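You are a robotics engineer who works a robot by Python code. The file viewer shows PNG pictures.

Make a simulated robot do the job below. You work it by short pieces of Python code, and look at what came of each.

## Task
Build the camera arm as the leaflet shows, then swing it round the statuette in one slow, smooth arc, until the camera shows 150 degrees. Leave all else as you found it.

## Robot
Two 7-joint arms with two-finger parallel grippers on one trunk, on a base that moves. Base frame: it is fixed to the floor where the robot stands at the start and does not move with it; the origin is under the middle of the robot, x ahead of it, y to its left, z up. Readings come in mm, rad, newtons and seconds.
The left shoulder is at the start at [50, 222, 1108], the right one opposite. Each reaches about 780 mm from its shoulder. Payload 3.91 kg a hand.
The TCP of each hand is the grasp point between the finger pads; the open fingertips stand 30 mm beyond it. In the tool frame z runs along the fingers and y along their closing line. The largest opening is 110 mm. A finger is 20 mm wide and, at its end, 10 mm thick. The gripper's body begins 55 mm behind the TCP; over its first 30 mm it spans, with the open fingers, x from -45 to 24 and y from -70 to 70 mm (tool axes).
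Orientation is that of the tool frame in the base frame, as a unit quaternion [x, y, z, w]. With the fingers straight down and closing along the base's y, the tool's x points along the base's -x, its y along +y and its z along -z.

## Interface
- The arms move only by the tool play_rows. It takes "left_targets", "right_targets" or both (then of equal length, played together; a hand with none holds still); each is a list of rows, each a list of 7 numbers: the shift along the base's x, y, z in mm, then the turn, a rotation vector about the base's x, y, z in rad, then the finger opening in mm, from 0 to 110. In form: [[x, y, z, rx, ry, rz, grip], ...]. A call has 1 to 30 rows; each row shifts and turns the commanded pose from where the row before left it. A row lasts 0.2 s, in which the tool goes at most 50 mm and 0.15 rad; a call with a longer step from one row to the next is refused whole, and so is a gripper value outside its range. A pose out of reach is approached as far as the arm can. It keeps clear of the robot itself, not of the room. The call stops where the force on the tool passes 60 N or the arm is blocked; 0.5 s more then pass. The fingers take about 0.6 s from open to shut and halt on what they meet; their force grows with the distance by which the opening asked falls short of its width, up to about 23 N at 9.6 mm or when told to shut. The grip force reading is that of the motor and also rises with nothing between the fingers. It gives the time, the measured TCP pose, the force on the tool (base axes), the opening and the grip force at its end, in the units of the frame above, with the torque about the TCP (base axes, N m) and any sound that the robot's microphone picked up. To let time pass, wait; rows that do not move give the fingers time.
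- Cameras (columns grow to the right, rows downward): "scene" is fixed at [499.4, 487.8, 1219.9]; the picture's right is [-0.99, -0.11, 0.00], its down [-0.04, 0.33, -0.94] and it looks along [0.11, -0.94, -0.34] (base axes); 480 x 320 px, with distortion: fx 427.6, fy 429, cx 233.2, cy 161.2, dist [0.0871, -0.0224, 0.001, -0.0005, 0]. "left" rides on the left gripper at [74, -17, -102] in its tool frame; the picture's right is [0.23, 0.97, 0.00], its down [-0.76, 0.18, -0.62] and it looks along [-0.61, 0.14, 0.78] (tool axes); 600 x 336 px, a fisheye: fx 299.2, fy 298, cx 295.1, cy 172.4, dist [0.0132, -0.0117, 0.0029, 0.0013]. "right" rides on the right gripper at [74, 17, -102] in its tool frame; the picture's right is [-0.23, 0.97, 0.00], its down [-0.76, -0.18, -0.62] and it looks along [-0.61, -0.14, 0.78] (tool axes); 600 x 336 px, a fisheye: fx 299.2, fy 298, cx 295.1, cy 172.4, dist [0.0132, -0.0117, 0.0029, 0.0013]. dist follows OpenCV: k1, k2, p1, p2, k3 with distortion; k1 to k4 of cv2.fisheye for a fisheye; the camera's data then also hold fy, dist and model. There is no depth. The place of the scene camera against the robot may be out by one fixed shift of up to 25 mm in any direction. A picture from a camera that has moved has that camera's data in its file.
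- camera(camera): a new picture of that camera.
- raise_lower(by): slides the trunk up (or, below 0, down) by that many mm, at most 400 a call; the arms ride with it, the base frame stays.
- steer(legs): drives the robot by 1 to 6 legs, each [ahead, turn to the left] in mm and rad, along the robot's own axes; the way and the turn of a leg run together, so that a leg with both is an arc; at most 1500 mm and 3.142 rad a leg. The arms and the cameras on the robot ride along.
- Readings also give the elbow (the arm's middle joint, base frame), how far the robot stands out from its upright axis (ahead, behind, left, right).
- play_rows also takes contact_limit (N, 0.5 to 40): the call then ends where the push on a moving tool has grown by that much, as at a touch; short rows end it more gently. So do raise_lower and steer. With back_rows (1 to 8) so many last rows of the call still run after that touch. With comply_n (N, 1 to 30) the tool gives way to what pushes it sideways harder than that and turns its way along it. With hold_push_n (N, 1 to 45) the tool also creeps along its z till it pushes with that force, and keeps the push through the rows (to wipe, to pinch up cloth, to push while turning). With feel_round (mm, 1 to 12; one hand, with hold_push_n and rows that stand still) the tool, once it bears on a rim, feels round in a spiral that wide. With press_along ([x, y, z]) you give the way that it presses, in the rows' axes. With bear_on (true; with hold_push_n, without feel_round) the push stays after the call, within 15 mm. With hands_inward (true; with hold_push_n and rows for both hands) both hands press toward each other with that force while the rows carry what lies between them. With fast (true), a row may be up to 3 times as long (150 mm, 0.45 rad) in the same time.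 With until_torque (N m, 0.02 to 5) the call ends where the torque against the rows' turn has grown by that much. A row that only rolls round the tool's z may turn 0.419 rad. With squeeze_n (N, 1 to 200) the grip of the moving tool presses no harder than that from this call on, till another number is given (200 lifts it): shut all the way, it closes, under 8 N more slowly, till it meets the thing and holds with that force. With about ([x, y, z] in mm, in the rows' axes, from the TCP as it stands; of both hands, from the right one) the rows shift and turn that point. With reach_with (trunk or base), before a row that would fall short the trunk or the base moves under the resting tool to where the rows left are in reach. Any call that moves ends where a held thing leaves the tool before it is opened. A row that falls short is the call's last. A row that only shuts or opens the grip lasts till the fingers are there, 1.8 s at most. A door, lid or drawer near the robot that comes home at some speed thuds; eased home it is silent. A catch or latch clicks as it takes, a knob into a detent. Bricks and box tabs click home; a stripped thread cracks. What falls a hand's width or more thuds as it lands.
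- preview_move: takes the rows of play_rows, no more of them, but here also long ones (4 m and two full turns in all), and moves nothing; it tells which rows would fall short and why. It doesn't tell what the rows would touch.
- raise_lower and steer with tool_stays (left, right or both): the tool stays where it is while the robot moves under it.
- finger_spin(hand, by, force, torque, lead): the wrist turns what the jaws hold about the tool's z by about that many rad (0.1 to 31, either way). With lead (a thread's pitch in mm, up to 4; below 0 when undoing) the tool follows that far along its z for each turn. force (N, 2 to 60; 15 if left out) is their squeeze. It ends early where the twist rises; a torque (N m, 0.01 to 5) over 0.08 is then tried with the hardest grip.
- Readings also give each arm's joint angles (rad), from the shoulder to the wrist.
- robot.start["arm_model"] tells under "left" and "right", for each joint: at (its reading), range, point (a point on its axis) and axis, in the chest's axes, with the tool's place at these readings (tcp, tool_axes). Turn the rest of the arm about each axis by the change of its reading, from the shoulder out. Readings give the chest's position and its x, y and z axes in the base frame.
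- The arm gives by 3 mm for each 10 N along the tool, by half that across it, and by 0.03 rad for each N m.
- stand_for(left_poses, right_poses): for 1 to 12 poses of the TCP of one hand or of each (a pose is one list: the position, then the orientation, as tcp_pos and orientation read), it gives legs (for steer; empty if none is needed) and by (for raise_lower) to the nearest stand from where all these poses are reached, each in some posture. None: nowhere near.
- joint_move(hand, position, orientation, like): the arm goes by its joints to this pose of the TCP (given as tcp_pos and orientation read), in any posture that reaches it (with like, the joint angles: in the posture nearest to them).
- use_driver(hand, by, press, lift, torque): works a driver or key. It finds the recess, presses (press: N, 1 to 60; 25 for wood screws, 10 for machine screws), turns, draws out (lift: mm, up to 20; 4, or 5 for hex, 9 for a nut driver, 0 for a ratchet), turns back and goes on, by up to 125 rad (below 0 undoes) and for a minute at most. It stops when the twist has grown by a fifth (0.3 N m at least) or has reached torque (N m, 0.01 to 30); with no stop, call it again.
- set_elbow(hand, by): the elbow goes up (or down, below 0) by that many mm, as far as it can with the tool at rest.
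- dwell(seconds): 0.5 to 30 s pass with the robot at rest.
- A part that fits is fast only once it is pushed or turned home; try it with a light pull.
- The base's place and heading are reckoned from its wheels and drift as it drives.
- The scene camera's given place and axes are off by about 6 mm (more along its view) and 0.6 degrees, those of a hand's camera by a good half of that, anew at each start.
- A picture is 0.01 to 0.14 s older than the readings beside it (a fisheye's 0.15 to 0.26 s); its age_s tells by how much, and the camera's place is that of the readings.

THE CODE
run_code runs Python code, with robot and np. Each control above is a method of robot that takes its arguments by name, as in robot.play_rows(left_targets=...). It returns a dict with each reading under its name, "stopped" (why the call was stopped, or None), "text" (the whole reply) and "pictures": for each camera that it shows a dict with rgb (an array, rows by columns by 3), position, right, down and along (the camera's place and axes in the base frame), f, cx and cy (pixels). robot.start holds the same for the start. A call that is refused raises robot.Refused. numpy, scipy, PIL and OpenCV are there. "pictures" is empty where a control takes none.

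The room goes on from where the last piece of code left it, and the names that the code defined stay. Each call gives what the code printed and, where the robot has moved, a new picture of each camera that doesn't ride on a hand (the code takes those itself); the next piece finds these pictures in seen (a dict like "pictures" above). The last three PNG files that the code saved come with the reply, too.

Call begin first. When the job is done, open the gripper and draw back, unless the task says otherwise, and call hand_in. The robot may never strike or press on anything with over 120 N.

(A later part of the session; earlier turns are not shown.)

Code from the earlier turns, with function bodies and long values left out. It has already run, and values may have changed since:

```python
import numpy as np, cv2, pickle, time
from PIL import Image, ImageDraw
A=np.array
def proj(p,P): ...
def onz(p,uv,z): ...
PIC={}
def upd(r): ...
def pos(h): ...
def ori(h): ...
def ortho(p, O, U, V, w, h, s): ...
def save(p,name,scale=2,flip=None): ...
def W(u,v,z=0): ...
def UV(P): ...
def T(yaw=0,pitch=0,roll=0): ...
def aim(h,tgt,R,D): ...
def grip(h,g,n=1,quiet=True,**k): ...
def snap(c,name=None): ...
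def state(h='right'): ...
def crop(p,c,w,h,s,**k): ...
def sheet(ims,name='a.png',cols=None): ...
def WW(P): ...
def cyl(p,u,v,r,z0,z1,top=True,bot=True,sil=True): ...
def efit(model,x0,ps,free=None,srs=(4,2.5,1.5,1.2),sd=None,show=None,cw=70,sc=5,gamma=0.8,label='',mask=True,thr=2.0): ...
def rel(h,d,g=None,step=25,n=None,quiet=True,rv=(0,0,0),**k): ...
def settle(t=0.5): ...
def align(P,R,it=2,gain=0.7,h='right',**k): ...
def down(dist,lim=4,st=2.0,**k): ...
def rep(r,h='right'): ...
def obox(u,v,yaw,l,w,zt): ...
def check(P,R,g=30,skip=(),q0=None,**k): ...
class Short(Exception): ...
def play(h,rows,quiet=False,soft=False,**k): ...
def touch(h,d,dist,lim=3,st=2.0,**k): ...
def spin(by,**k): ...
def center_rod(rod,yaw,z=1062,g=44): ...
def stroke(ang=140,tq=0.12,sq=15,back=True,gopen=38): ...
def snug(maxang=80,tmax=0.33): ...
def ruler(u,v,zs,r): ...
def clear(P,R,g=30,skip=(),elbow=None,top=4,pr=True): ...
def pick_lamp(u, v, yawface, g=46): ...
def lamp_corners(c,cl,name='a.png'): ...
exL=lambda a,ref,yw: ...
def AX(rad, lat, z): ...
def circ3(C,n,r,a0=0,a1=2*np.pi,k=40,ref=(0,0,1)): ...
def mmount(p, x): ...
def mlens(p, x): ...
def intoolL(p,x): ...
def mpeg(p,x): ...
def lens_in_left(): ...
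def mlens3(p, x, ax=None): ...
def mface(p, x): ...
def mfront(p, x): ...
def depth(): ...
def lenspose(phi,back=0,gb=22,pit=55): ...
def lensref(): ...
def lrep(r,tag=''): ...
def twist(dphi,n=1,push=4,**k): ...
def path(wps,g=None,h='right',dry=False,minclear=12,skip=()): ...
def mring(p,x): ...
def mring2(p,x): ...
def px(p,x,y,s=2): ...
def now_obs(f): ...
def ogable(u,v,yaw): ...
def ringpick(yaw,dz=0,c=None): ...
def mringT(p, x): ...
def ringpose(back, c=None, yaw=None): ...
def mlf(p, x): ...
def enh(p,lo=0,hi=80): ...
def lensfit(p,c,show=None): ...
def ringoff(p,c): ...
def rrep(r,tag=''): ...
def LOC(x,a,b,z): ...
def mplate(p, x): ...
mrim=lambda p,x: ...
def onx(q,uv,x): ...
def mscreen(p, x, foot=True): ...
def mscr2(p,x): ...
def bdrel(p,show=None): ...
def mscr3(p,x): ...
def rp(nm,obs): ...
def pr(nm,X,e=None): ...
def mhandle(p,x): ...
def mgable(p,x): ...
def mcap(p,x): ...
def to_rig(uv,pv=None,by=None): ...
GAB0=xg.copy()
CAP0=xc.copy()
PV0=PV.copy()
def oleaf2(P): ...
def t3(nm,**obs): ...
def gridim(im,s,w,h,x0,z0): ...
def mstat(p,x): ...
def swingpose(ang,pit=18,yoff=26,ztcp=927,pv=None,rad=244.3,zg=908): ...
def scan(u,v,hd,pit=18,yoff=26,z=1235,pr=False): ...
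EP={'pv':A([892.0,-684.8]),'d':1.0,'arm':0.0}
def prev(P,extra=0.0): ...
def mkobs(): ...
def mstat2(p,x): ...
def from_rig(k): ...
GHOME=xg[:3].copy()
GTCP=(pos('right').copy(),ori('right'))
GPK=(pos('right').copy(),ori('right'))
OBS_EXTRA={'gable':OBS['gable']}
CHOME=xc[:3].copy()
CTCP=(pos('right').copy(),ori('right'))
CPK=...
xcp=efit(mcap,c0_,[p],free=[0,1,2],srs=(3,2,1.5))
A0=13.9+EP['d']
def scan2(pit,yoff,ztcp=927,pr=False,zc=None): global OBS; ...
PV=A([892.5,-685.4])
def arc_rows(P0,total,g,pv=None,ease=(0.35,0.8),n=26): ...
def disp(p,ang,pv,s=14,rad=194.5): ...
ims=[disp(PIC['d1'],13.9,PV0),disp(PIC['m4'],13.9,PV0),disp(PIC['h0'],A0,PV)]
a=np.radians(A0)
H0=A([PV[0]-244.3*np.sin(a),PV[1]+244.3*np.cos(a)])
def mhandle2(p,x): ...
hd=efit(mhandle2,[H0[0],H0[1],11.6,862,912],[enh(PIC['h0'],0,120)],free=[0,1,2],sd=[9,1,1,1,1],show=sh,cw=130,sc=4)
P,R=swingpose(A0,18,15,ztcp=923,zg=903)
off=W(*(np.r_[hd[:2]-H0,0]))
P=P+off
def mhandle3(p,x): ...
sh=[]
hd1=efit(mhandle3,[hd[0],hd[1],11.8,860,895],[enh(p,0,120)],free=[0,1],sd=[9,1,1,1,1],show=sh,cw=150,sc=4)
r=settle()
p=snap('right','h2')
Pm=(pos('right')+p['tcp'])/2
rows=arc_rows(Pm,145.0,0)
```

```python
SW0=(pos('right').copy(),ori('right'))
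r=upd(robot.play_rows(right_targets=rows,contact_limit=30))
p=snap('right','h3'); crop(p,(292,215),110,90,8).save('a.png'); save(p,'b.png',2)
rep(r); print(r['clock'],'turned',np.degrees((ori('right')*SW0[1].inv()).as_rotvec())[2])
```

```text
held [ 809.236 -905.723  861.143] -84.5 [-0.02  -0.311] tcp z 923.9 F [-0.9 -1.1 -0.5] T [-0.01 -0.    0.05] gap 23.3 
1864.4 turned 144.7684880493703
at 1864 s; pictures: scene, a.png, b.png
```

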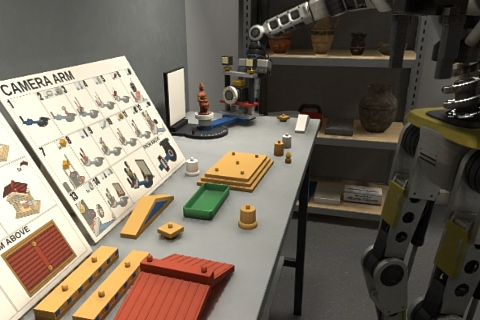

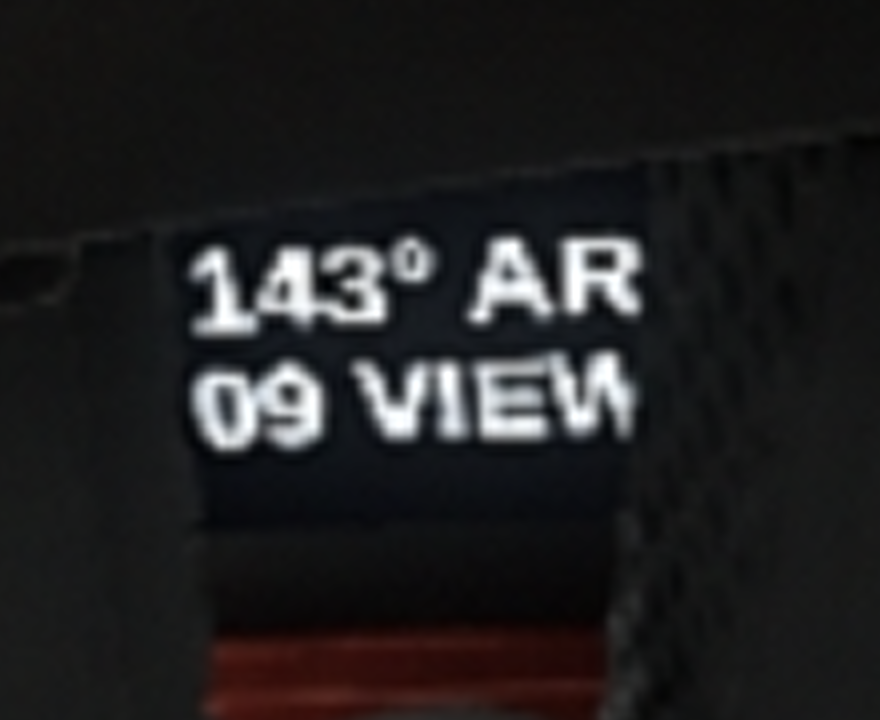

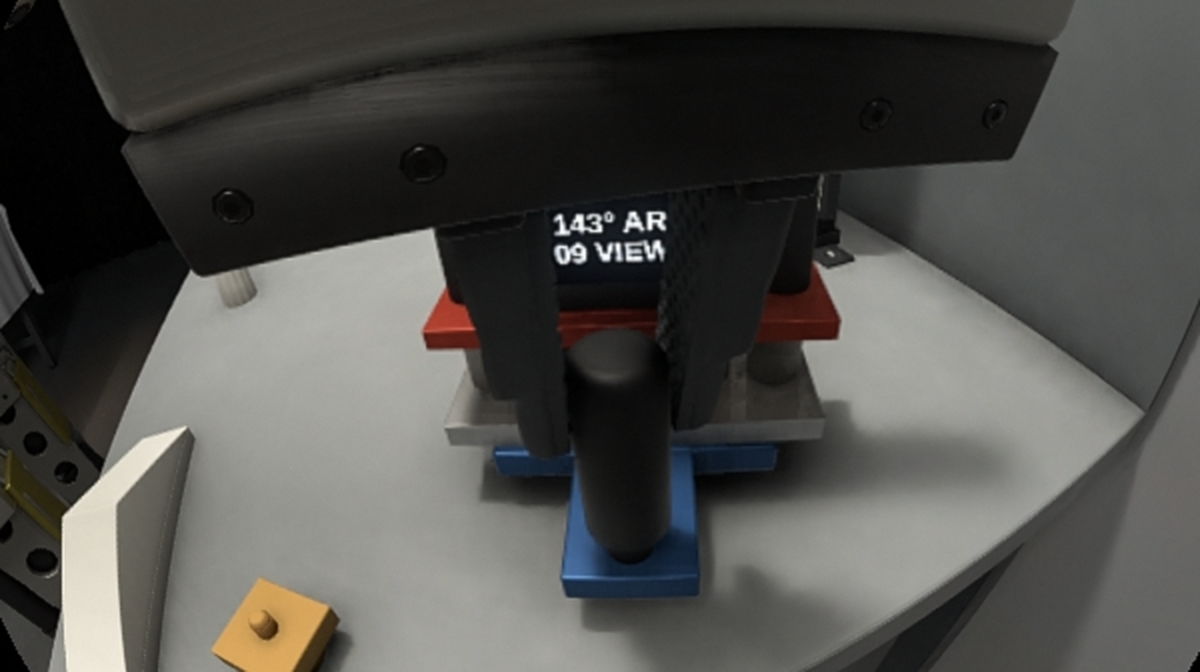

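```python
rows2=arc_rows(pos('right'),7.9,0,ease=(),n=2)
r=upd(robot.play_rows(right_targets=rows2,contact_limit=30))
p=snap('right','h4'); crop(p,(292,215),110,90,8).save('a.png')
rep(r); print(r['clock'],'turned',np.degrees((ori('right')*SW0[1].inv()).as_rotvec())[2])
```

```text
held [ 841.619 -915.328  860.425] -76.5 [ 0.024 -0.31 ] tcp z 923.2 F [-0.4  1.3 -0.7] T [-0.04  0.05  0.02] gap 23.3 
1866.2 turned 152.75577286221156
at 1866 s; pictures: scene, a.png
```

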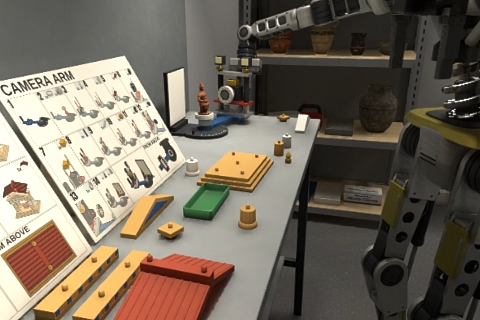

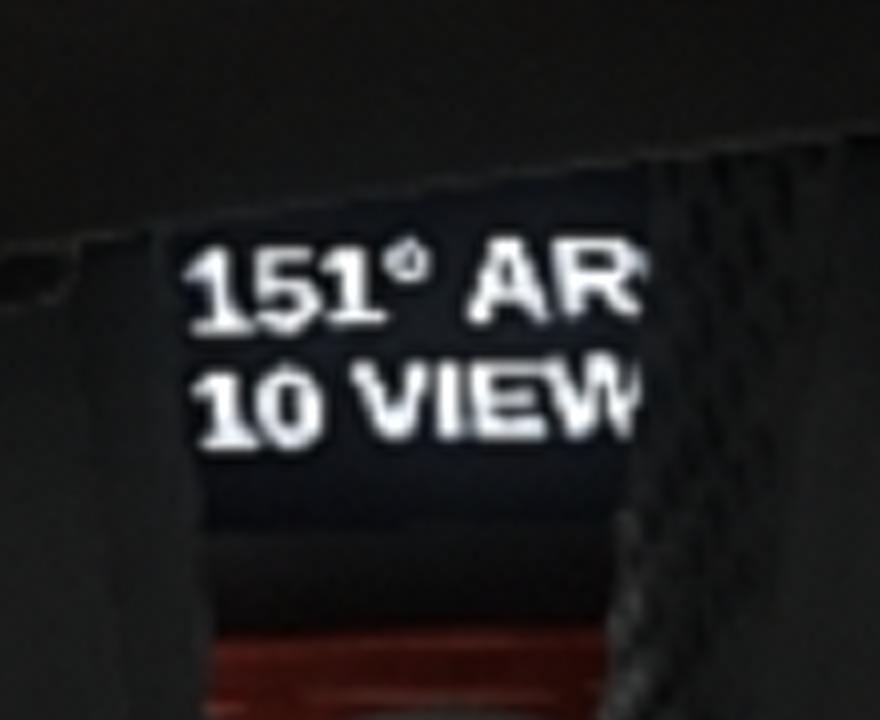

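```python
r=play('right',[[0,0,0,0,0,0,g] for g in (22,27,33,40,40)],quiet=True); r=settle(); rep(r)
r=rel('right',[0,0,44],step=8); r=settle(3); rep(r)
p=snap('right','h5'); save(p,'a.png',2)
EP['arm']=152.8; OBS=dict(mkobs(),**OBS_EXTRA); check(pos('right'),ori('right'),40)
```

```text
held [ 841.732 -915.414  860.425] -76.5 [ 0.024 -0.31 ] tcp z 923.2 F [ 0.5 -0.7 -0.5] T [-0.02  0.01  0.  ] gap 40.6 
held [ 840.645 -915.675  906.329] -76.6 [ 0.02 -0.31] tcp z 969.1 F [-0.4  1.5  0.5] T [-0.03  0.01  0.04] gap 40.6 
ik 0.0 [ 0.99  1.38 -1.16  0.8   1.92 -1.43 -1.74] elbow [ 562. -947. 1203.] [(13.8, 'lampN', 'body'), (21.0, 'handle', 'fingers'), (28.6, 'cam', 'fingers'), (31.2, 'rodN', 'body')]
at 1873 s; pictures: scene, a.png
```

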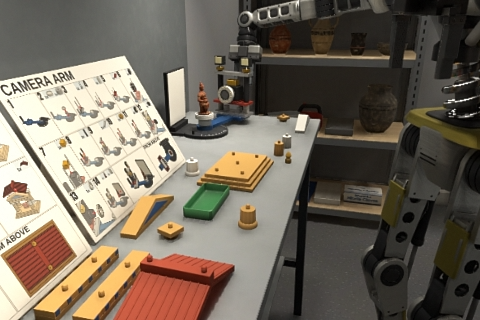

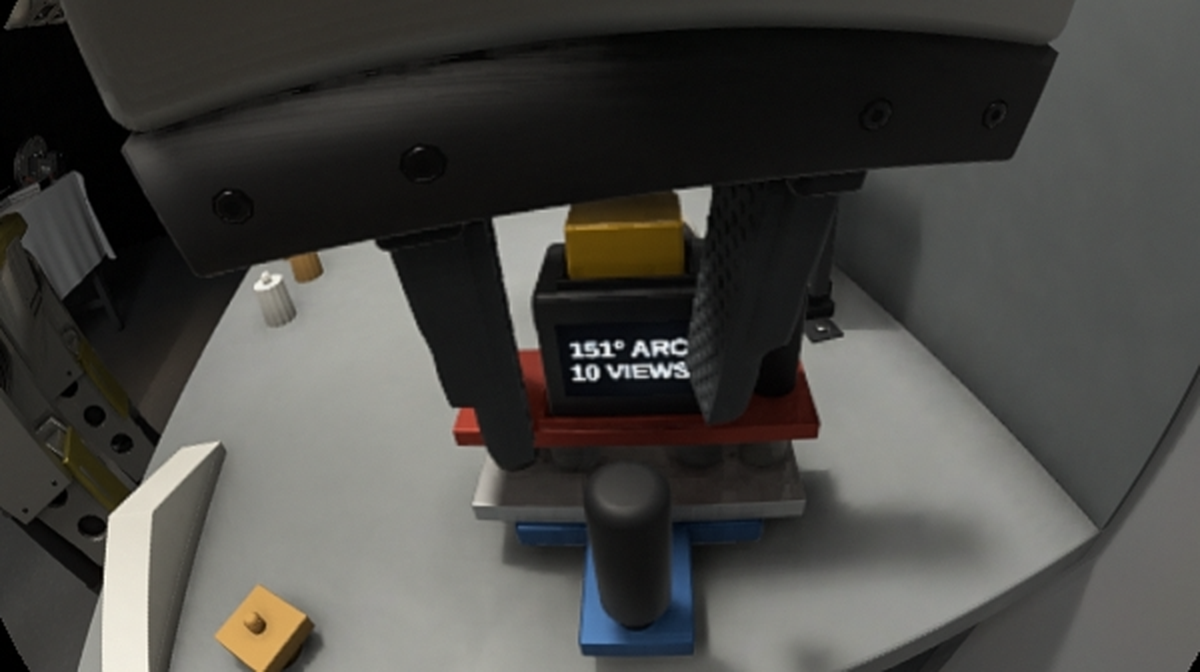

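```python
Pk=UV(CPK[0]); R=CPK[1]
r=path([((825,-945,985),T(90,18)),((730,-935,960),T(70,8)),((Pk[0],Pk[1],905),R)],g=52,minclear=10)
if r:
    p=snap('right','c6'); sh=[]; xc=efit(mcap,xcp,[p],free=[0,1,2],srs=(3,2,1.5),show=sh,cw=200,sc=3); print(UV(p['tcp']),Pk); sheet(sh,'a.png',1)
    check(CPK[0],R,52,skip=('table','cap'))
```

```text
worst (23.5, 'lampN', 'body', array([ 833., -937.,  977.])) ik 0.1 [ 0.65  1.81 -1.35  1.77  1.66 -0.87 -0.53]
 [ 685.75 -910.83   58.11   32.59  837.85] med 0.13
[ 687.177 -911.937  904.444] [ 686.438 -911.647  855.3  ]
ik 0.0 [ 0.63  1.69 -1.43  1.68  1.61 -0.77 -0.51] elbow [ 502. -994. 1251.] [(20.7, 'gable', 'fingers'), (51.8, 'red', 'body'), (58.2, 'bar', 'body2'), (59.2, 'lampF', 'body2')]
at 1877 s; pictures: scene, a.png
```

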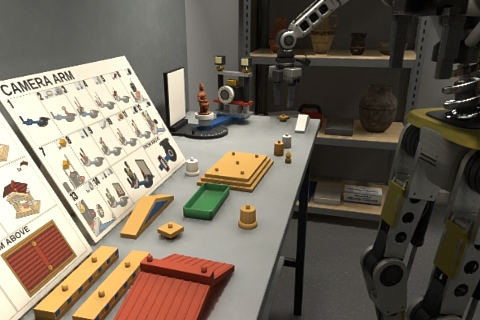

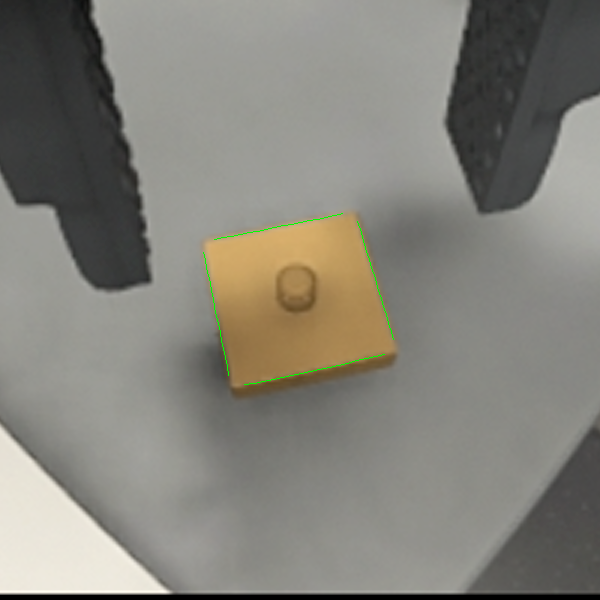

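```python
d=xc[:2]-UV(p['tcp'])[:2]; rel('right',W(d[0],d[1],-10)); r=down(39,lim=3,st=4)
r=grip('right',0,4,squeeze_n=15); r=settle(); rep(r)
rel('right',[0,0,10],step=4); rel('right',[0,0,45],step=10); settle()
OBS_EXTRA.pop('cap'); OBS=dict(mkobs(),**OBS_EXTRA); R=CTCP[1]; Ph=UV(CTCP[0])
r=path([((675,-800,915),R),((Ph[0],Ph[1],905),R)],minclear=10)
if r:
    align(W(CHOME[0],CHOME[1],868),R,step=12); r=down(18,lim=2.5,st=1.5); r=settle(); rep(r)
    p=snap('right','c7'); save(p,'a.png',2)
```

```text
held [ 684.367 -919.28   792.023] -111.6 [ 0.004 -0.008] tcp z 855.7 F [-0.1  0.5 -0.4] T [0.01 0.01 0.02] gap 52.6 
held [ 684.049 -917.667  792.216] -112.0 [ 0.005 -0.01 ] tcp z 855.9 F [-0.5 -0.5  0.4] T [ 0.01 -0.01 -0.01] gap 32.4 
worst (23.7, 'lampF', 'body', array([ 679., -837.,  914.])) ik 0.0 [ 0.91  0.87 -1.17  1.78  1.15 -1.53  0.36]
held [ 684.655 -563.811  792.448] -112.1 [ 0.008 -0.006] tcp z 856.1 F [ 0.6 -0.6  0.2] T [ 0.   -0.02  0.01] gap 32.4 STOP
  > stopped in row 10 (right hand): the force on the tool changed by as much as was asked
held [ 684.768 -563.897  792.448] -112.1 [ 0.008 -0.006] tcp z 856.1 F [-0.3  0.1 -0.1] T [-0.02 -0.02 -0.01] gap 32.4
at 1893 s; pictures: scene, a.png
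```

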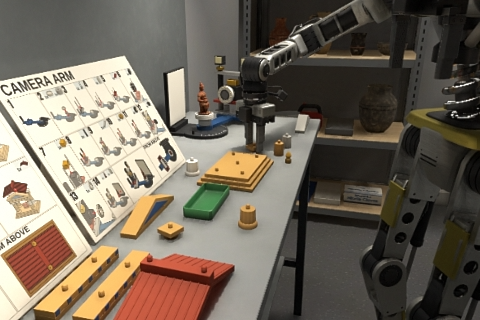

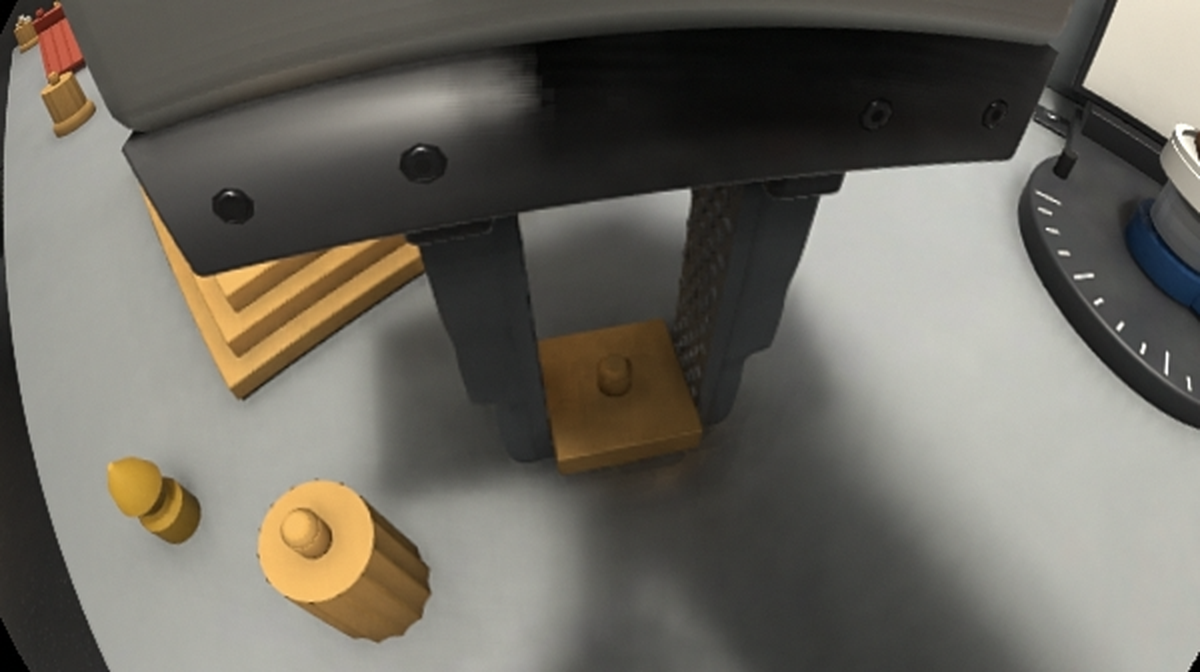

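```python
grip('right',52,3); rel('right',[0,0,55],step=14); settle()
p=snap('right','c8'); c0_=CAP0.copy(); c0_[:3]=CHOME; xc=efit(mcap,c0_,[p],free=[0,1,2],srs=(3,2,1.5)); print('home',CHOME)
OBS_EXTRA['cap']=now_obs(obox(xc[0],xc[1],xc[2],33,33,846)); OBS=dict(mkobs(),**OBS_EXTRA)
Pk=UV(GPK[0]); R=GPK[1]
r=path([((675,-700,925),T(75,0)),((Pk[0],Pk[1],918),R)],g=54,minclear=10)
if r:
    p=snap('right','g5'); sh=[]; g0=GAB0.copy(); g0[:3]=[608.9,-865.1,93.7]; xg=efit(mgable,g0,[p],free=[0,1,2],srs=(3,2,1.5),show=sh,cw=300,sc=2); print(UV(p['tcp'])); sheet(sh,'a.png',1); state()
```

```text
[ 687.74 -556.82   58.18   32.59  837.85] med 0.13
home [ 687.561 -555.858   57.152]
worst (28.7, 'gable', 'fingers', array([ 608., -865.,  918.])) ik 0.0 [ 0.61  1.96 -1.39  2.16  1.43 -0.78 -0.81]
 [ 609.46 -865.14   93.69   85.11   15.1   830.2   862.37] med 0.25
[ 608.846 -864.949  917.339]
uvz [ 607.945 -864.741  917.6  ] q [ 0.625  1.946 -1.403  2.164  1.407 -0.792 -0.787] elbow [  461.569 -1002.395  1311.5  ] chest z 1237.4
at 1899 s; pictures: scene, a.png
```

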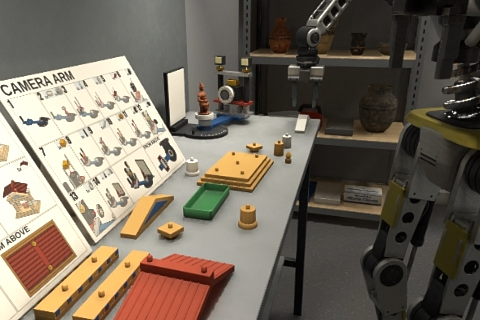

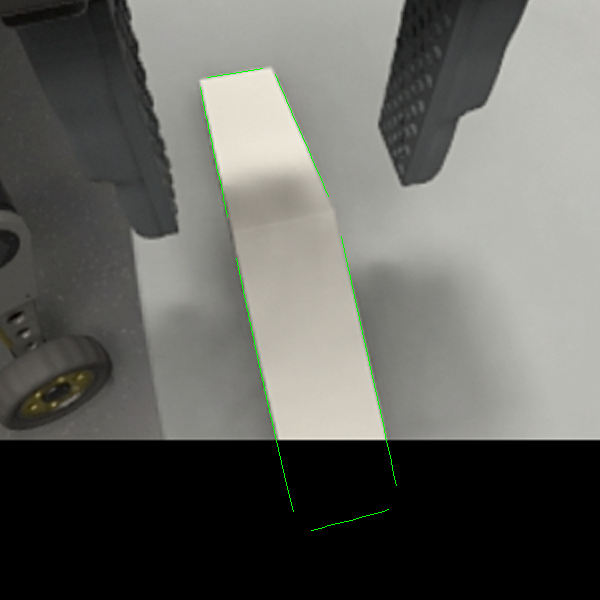

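```python
d=xg[:2]-UV(p['tcp'])[:2]; rel('right',W(d[0],d[1],-10)); r=down(48,lim=3,st=4)
r=grip('right',0,4,squeeze_n=20); r=settle(); rep(r)
rel('right',[0,0,10],step=4); rel('right',[0,0,48],step=10); r=settle(); rep(r)
OBS_EXTRA.pop('gable'); OBS=dict(mkobs(),**OBS_EXTRA); R=GTCP[1]
r=path([((665,-745,918),R),((GHOME[0],GHOME[1],912),R)],minclear=10)
if r:
    align(W(GHOME[0],GHOME[1],873),R,step=12); r=down(19,lim=2.5,st=1.5); r=settle(); rep(r)
    p=snap('right','g6'); save(p,'a.png',2)
```

```text
held [ 612.313 -871.699  796.372] -76.1 [0.002 0.001] tcp z 860.0 F [ 0.3 -1.1 -0.8] T [-0.01 -0.02 -0.01] gap 53.8 
held [ 612.544 -871.317  796.211] -75.6 [ 0.003 -0.007] tcp z 859.9 F [-0.3 -0.   0.9] T [-0.1  -0.04  0.01] gap 29.8 
held [ 611.984 -872.402  854.311] -75.6 [ 0.003 -0.007] tcp z 918.0 F [-0.4  0.9 -1.4] T [-0.04  0.01 -0.01] gap 29.8 
worst (61.9, 'table', 'fingers', array([ 747., -620.,  912.])) ik 0.0 [ 0.9   1.01 -1.1   1.65  1.22 -1.47 -0.53]
held [ 750.229 -626.349  796.417] -76.1 [ 0.007 -0.005] tcp z 860.1 F [0.  0.5 0.4] T [ 0.03 -0.03  0.01] gap 29.8 STOP
  > stopped in row 11 (right hand): the force on the tool changed by as much as was asked
held [ 750.328 -626.335  796.417] -76.1 [ 0.007 -0.005] tcp z 860.1 F [ 0.4 -0.2  0.9] T [ 0.04 -0.06 -0.01] gap 29.8
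at 1917 s; pictures: scene, a.png
```

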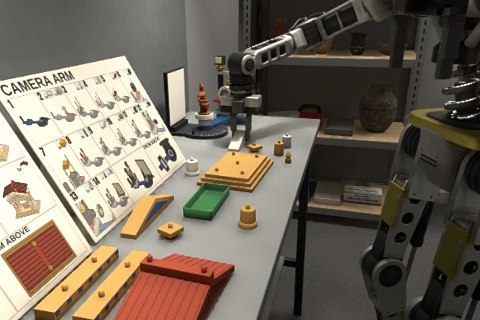

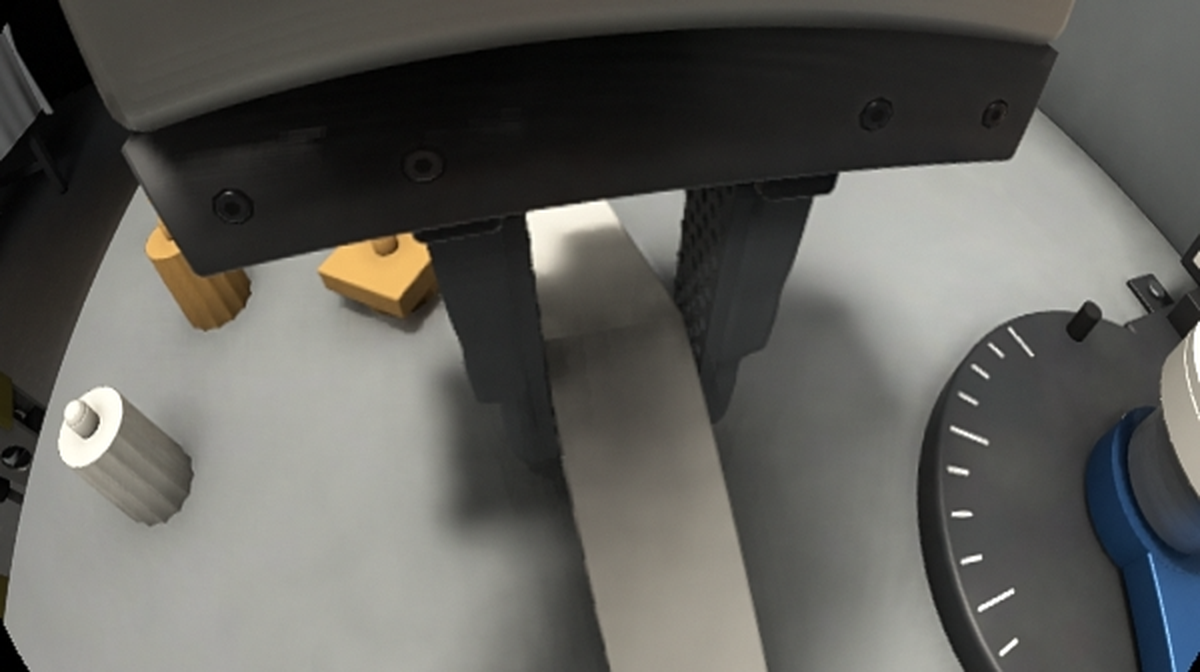

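```python
grip('right',54,3); rel('right',[0,0,60],step=14); settle()
p=snap('right','g7'); g0=GAB0.copy(); g0[:3]=GHOME; xg=efit(mgable,g0,[p],free=[0,1,2],srs=(3,2,1.5)); print('home',GHOME)
OBS_EXTRA['gable']=now_obs(ogable(*xg[:3])); OBS=dict(mkobs(),**OBS_EXTRA)
r=path([((745,-640,1000),T(40,5)),((745,-640,1030),T(-35,18))],g=108,minclear=15)
if r:
    p=snap('right','f1'); save(p,'a.png',2)
r=path([((700,-560,1040),T(0,-5))],g=108,minclear=15)
if r:
    p=snap('right','f2'); save(p,'b.png',2)
    print('step1',UV(onz(p,proj(p,W(*from_rig('step1')[:2],829.6)[None])[0],829.6)))
    pts=[W(*from_rig('step1')[:2],829.6),W(*from_rig('colW')[:2],858),W(*from_rig('colY')[:2],858)]
    c=crop(p,proj(p,pts[0][None])[0],60,60,8); c.save('c.png')
```

```text
[ 747.91 -619.36   93.35   85.11   15.1   830.2   862.37] med 0.32
home [ 747.47  -619.51    93.843]
worst (53.2, 'gable', 'fingers', array([ 747., -622.,  930.])) ik 0.2 [ 0.98  1.04 -0.92  1.95  1.04 -1.89  1.85]
worst (125.8, 'statue', 'fingers', array([ 737., -630., 1032.])) ik 0.0 [ 1.05  0.85 -0.89  1.79  1.38 -1.92  1.34]
step1 [ 744.09  -479.859  829.6  ]
at 1928 s; pictures: scene, a.png, b.png, c.png
```

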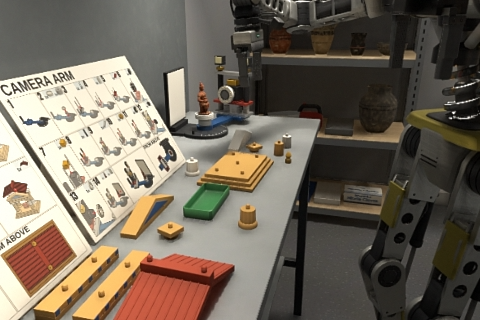

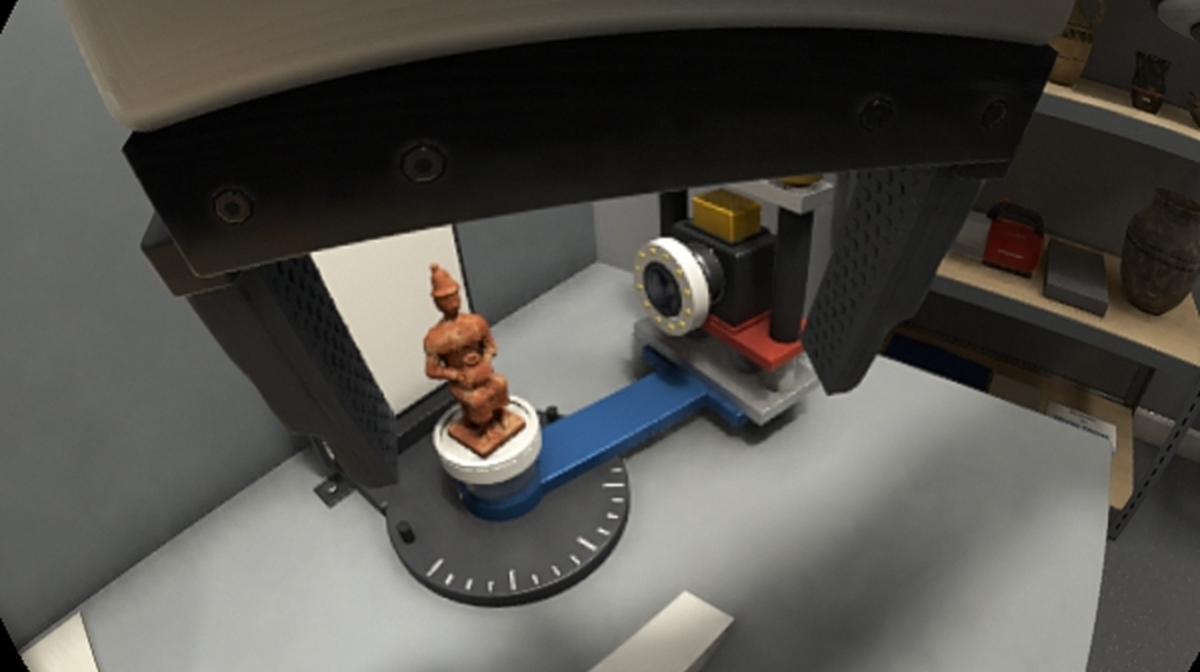

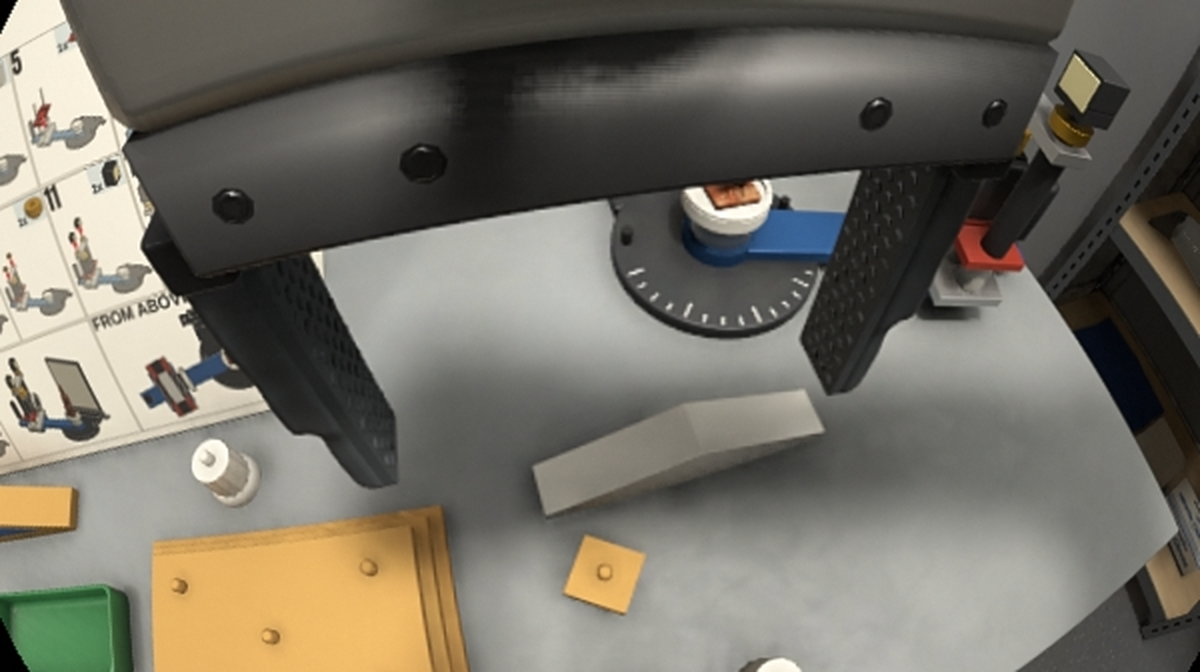

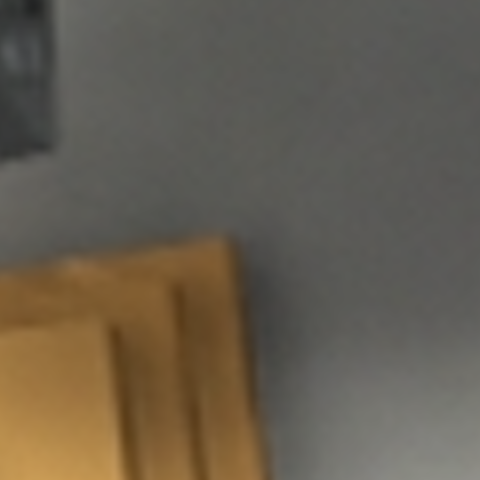

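```python
a=np.radians(A0+152.8); DP=A([PV[0]-194.5*np.sin(a),PV[1]+194.5*np.cos(a),921])
R=T(70,20); Pd=UV(aim('right',W(*DP),R,245)); print(Pd)
back=[((680,-760,1090),T(30,5)),((720,-930,1090),T(60,15))]
r=path(back+[(Pd,R)],g=80,minclear=18)
if r:
    p=snap('right','f3'); crop(p,proj(p,W(*DP)[None])[0],160,130,6).save('a.png')
    r=path([back[1],((640,-800,1130),T(25,0))],g=110,minclear=18)
state()
s=snap('scene'); Image.fromarray(np.hstack([robot.start['pictures']['scene']['rgb'],s['rgb']])).resize((1800,600),Image.LANCZOS).save('b.png')
```

```text
[ 820.326 -931.518 1027.123]
worst (42.4, 'lampF', 'fingers', array([ 820., -932., 1027.])) ik 0.0 [ 1.18  1.64 -1.32  1.17  1.98 -1.32 -1.22]
worst (50.6, 'lampF', 'fingers', array([ 805., -932., 1039.])) ik 0.0 [ 0.98  1.92 -0.78  2.2   1.86 -1.64  0.46]
uvz [ 638.71  -801.953 1130.7  ] q [ 1.037  1.922 -0.841  2.196  1.85  -1.642  0.45 ] elbow [  440.162 -1014.976  1293.3  ] chest z 1236.3
at 1937 s; pictures: scene, a.png, b.png
```

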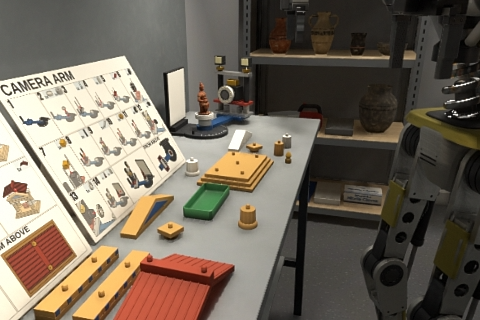

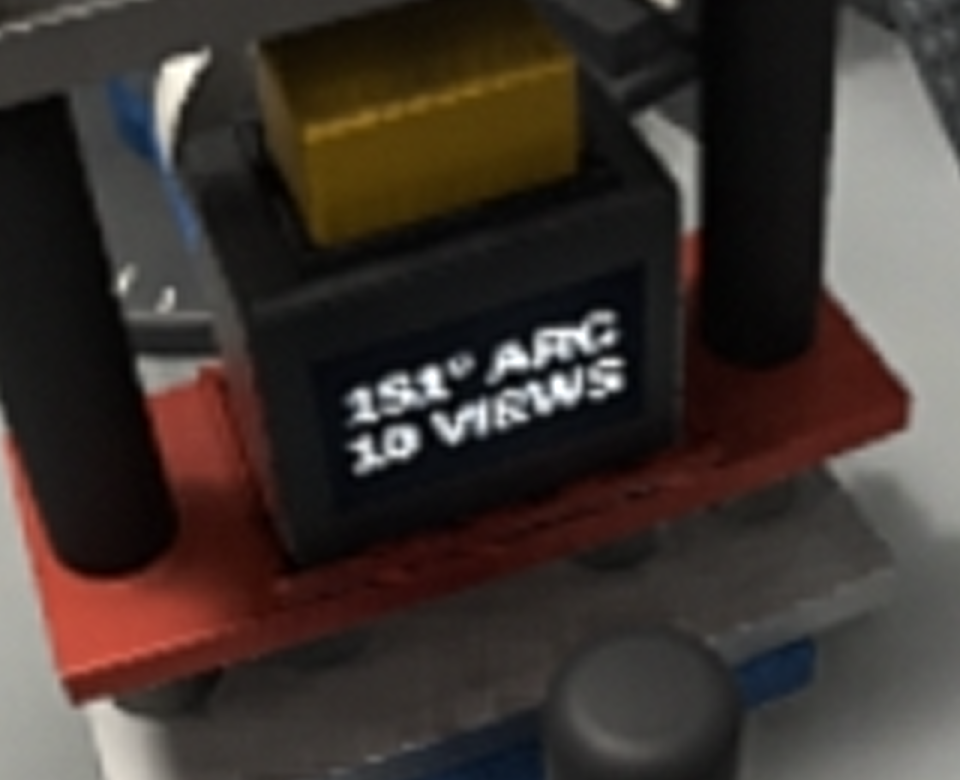

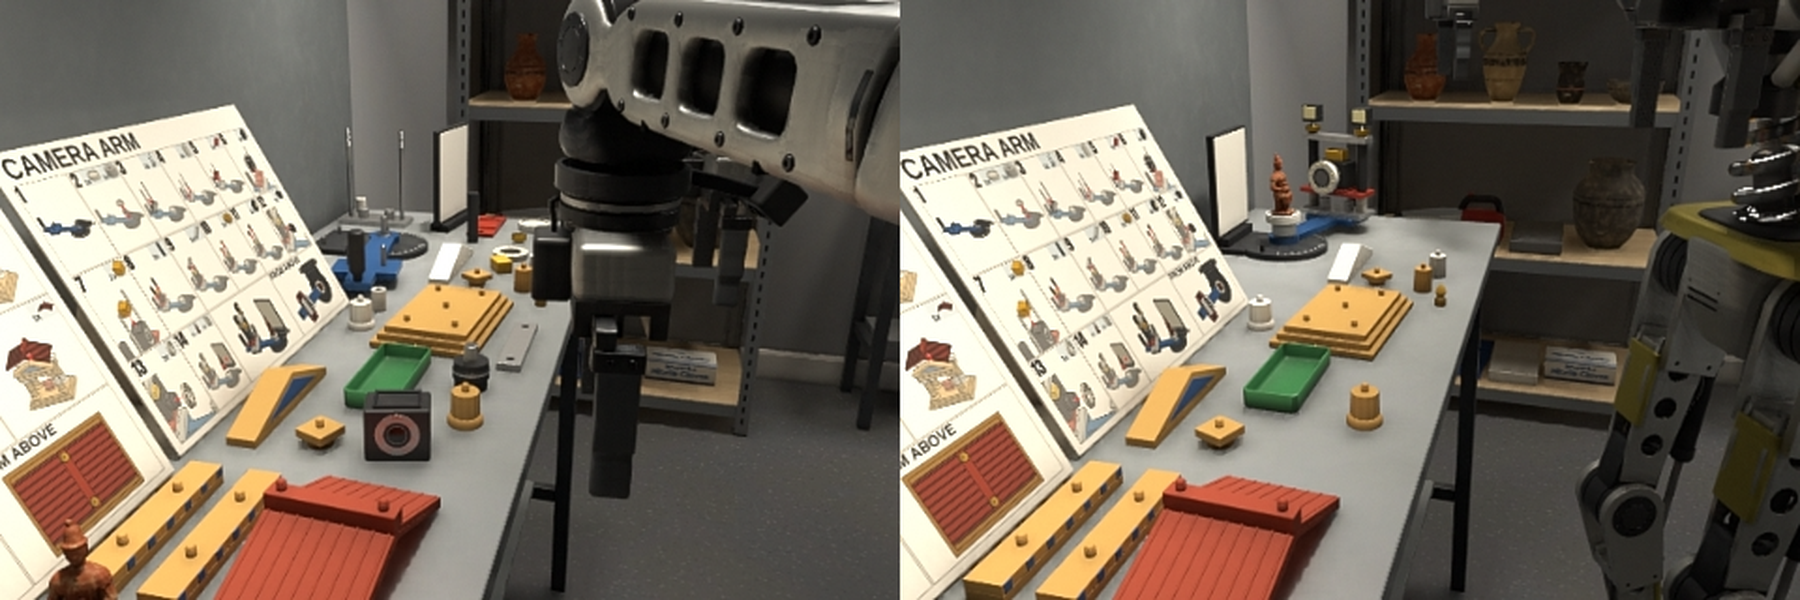

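Request:
hand_in()

```text
Handed in.
```

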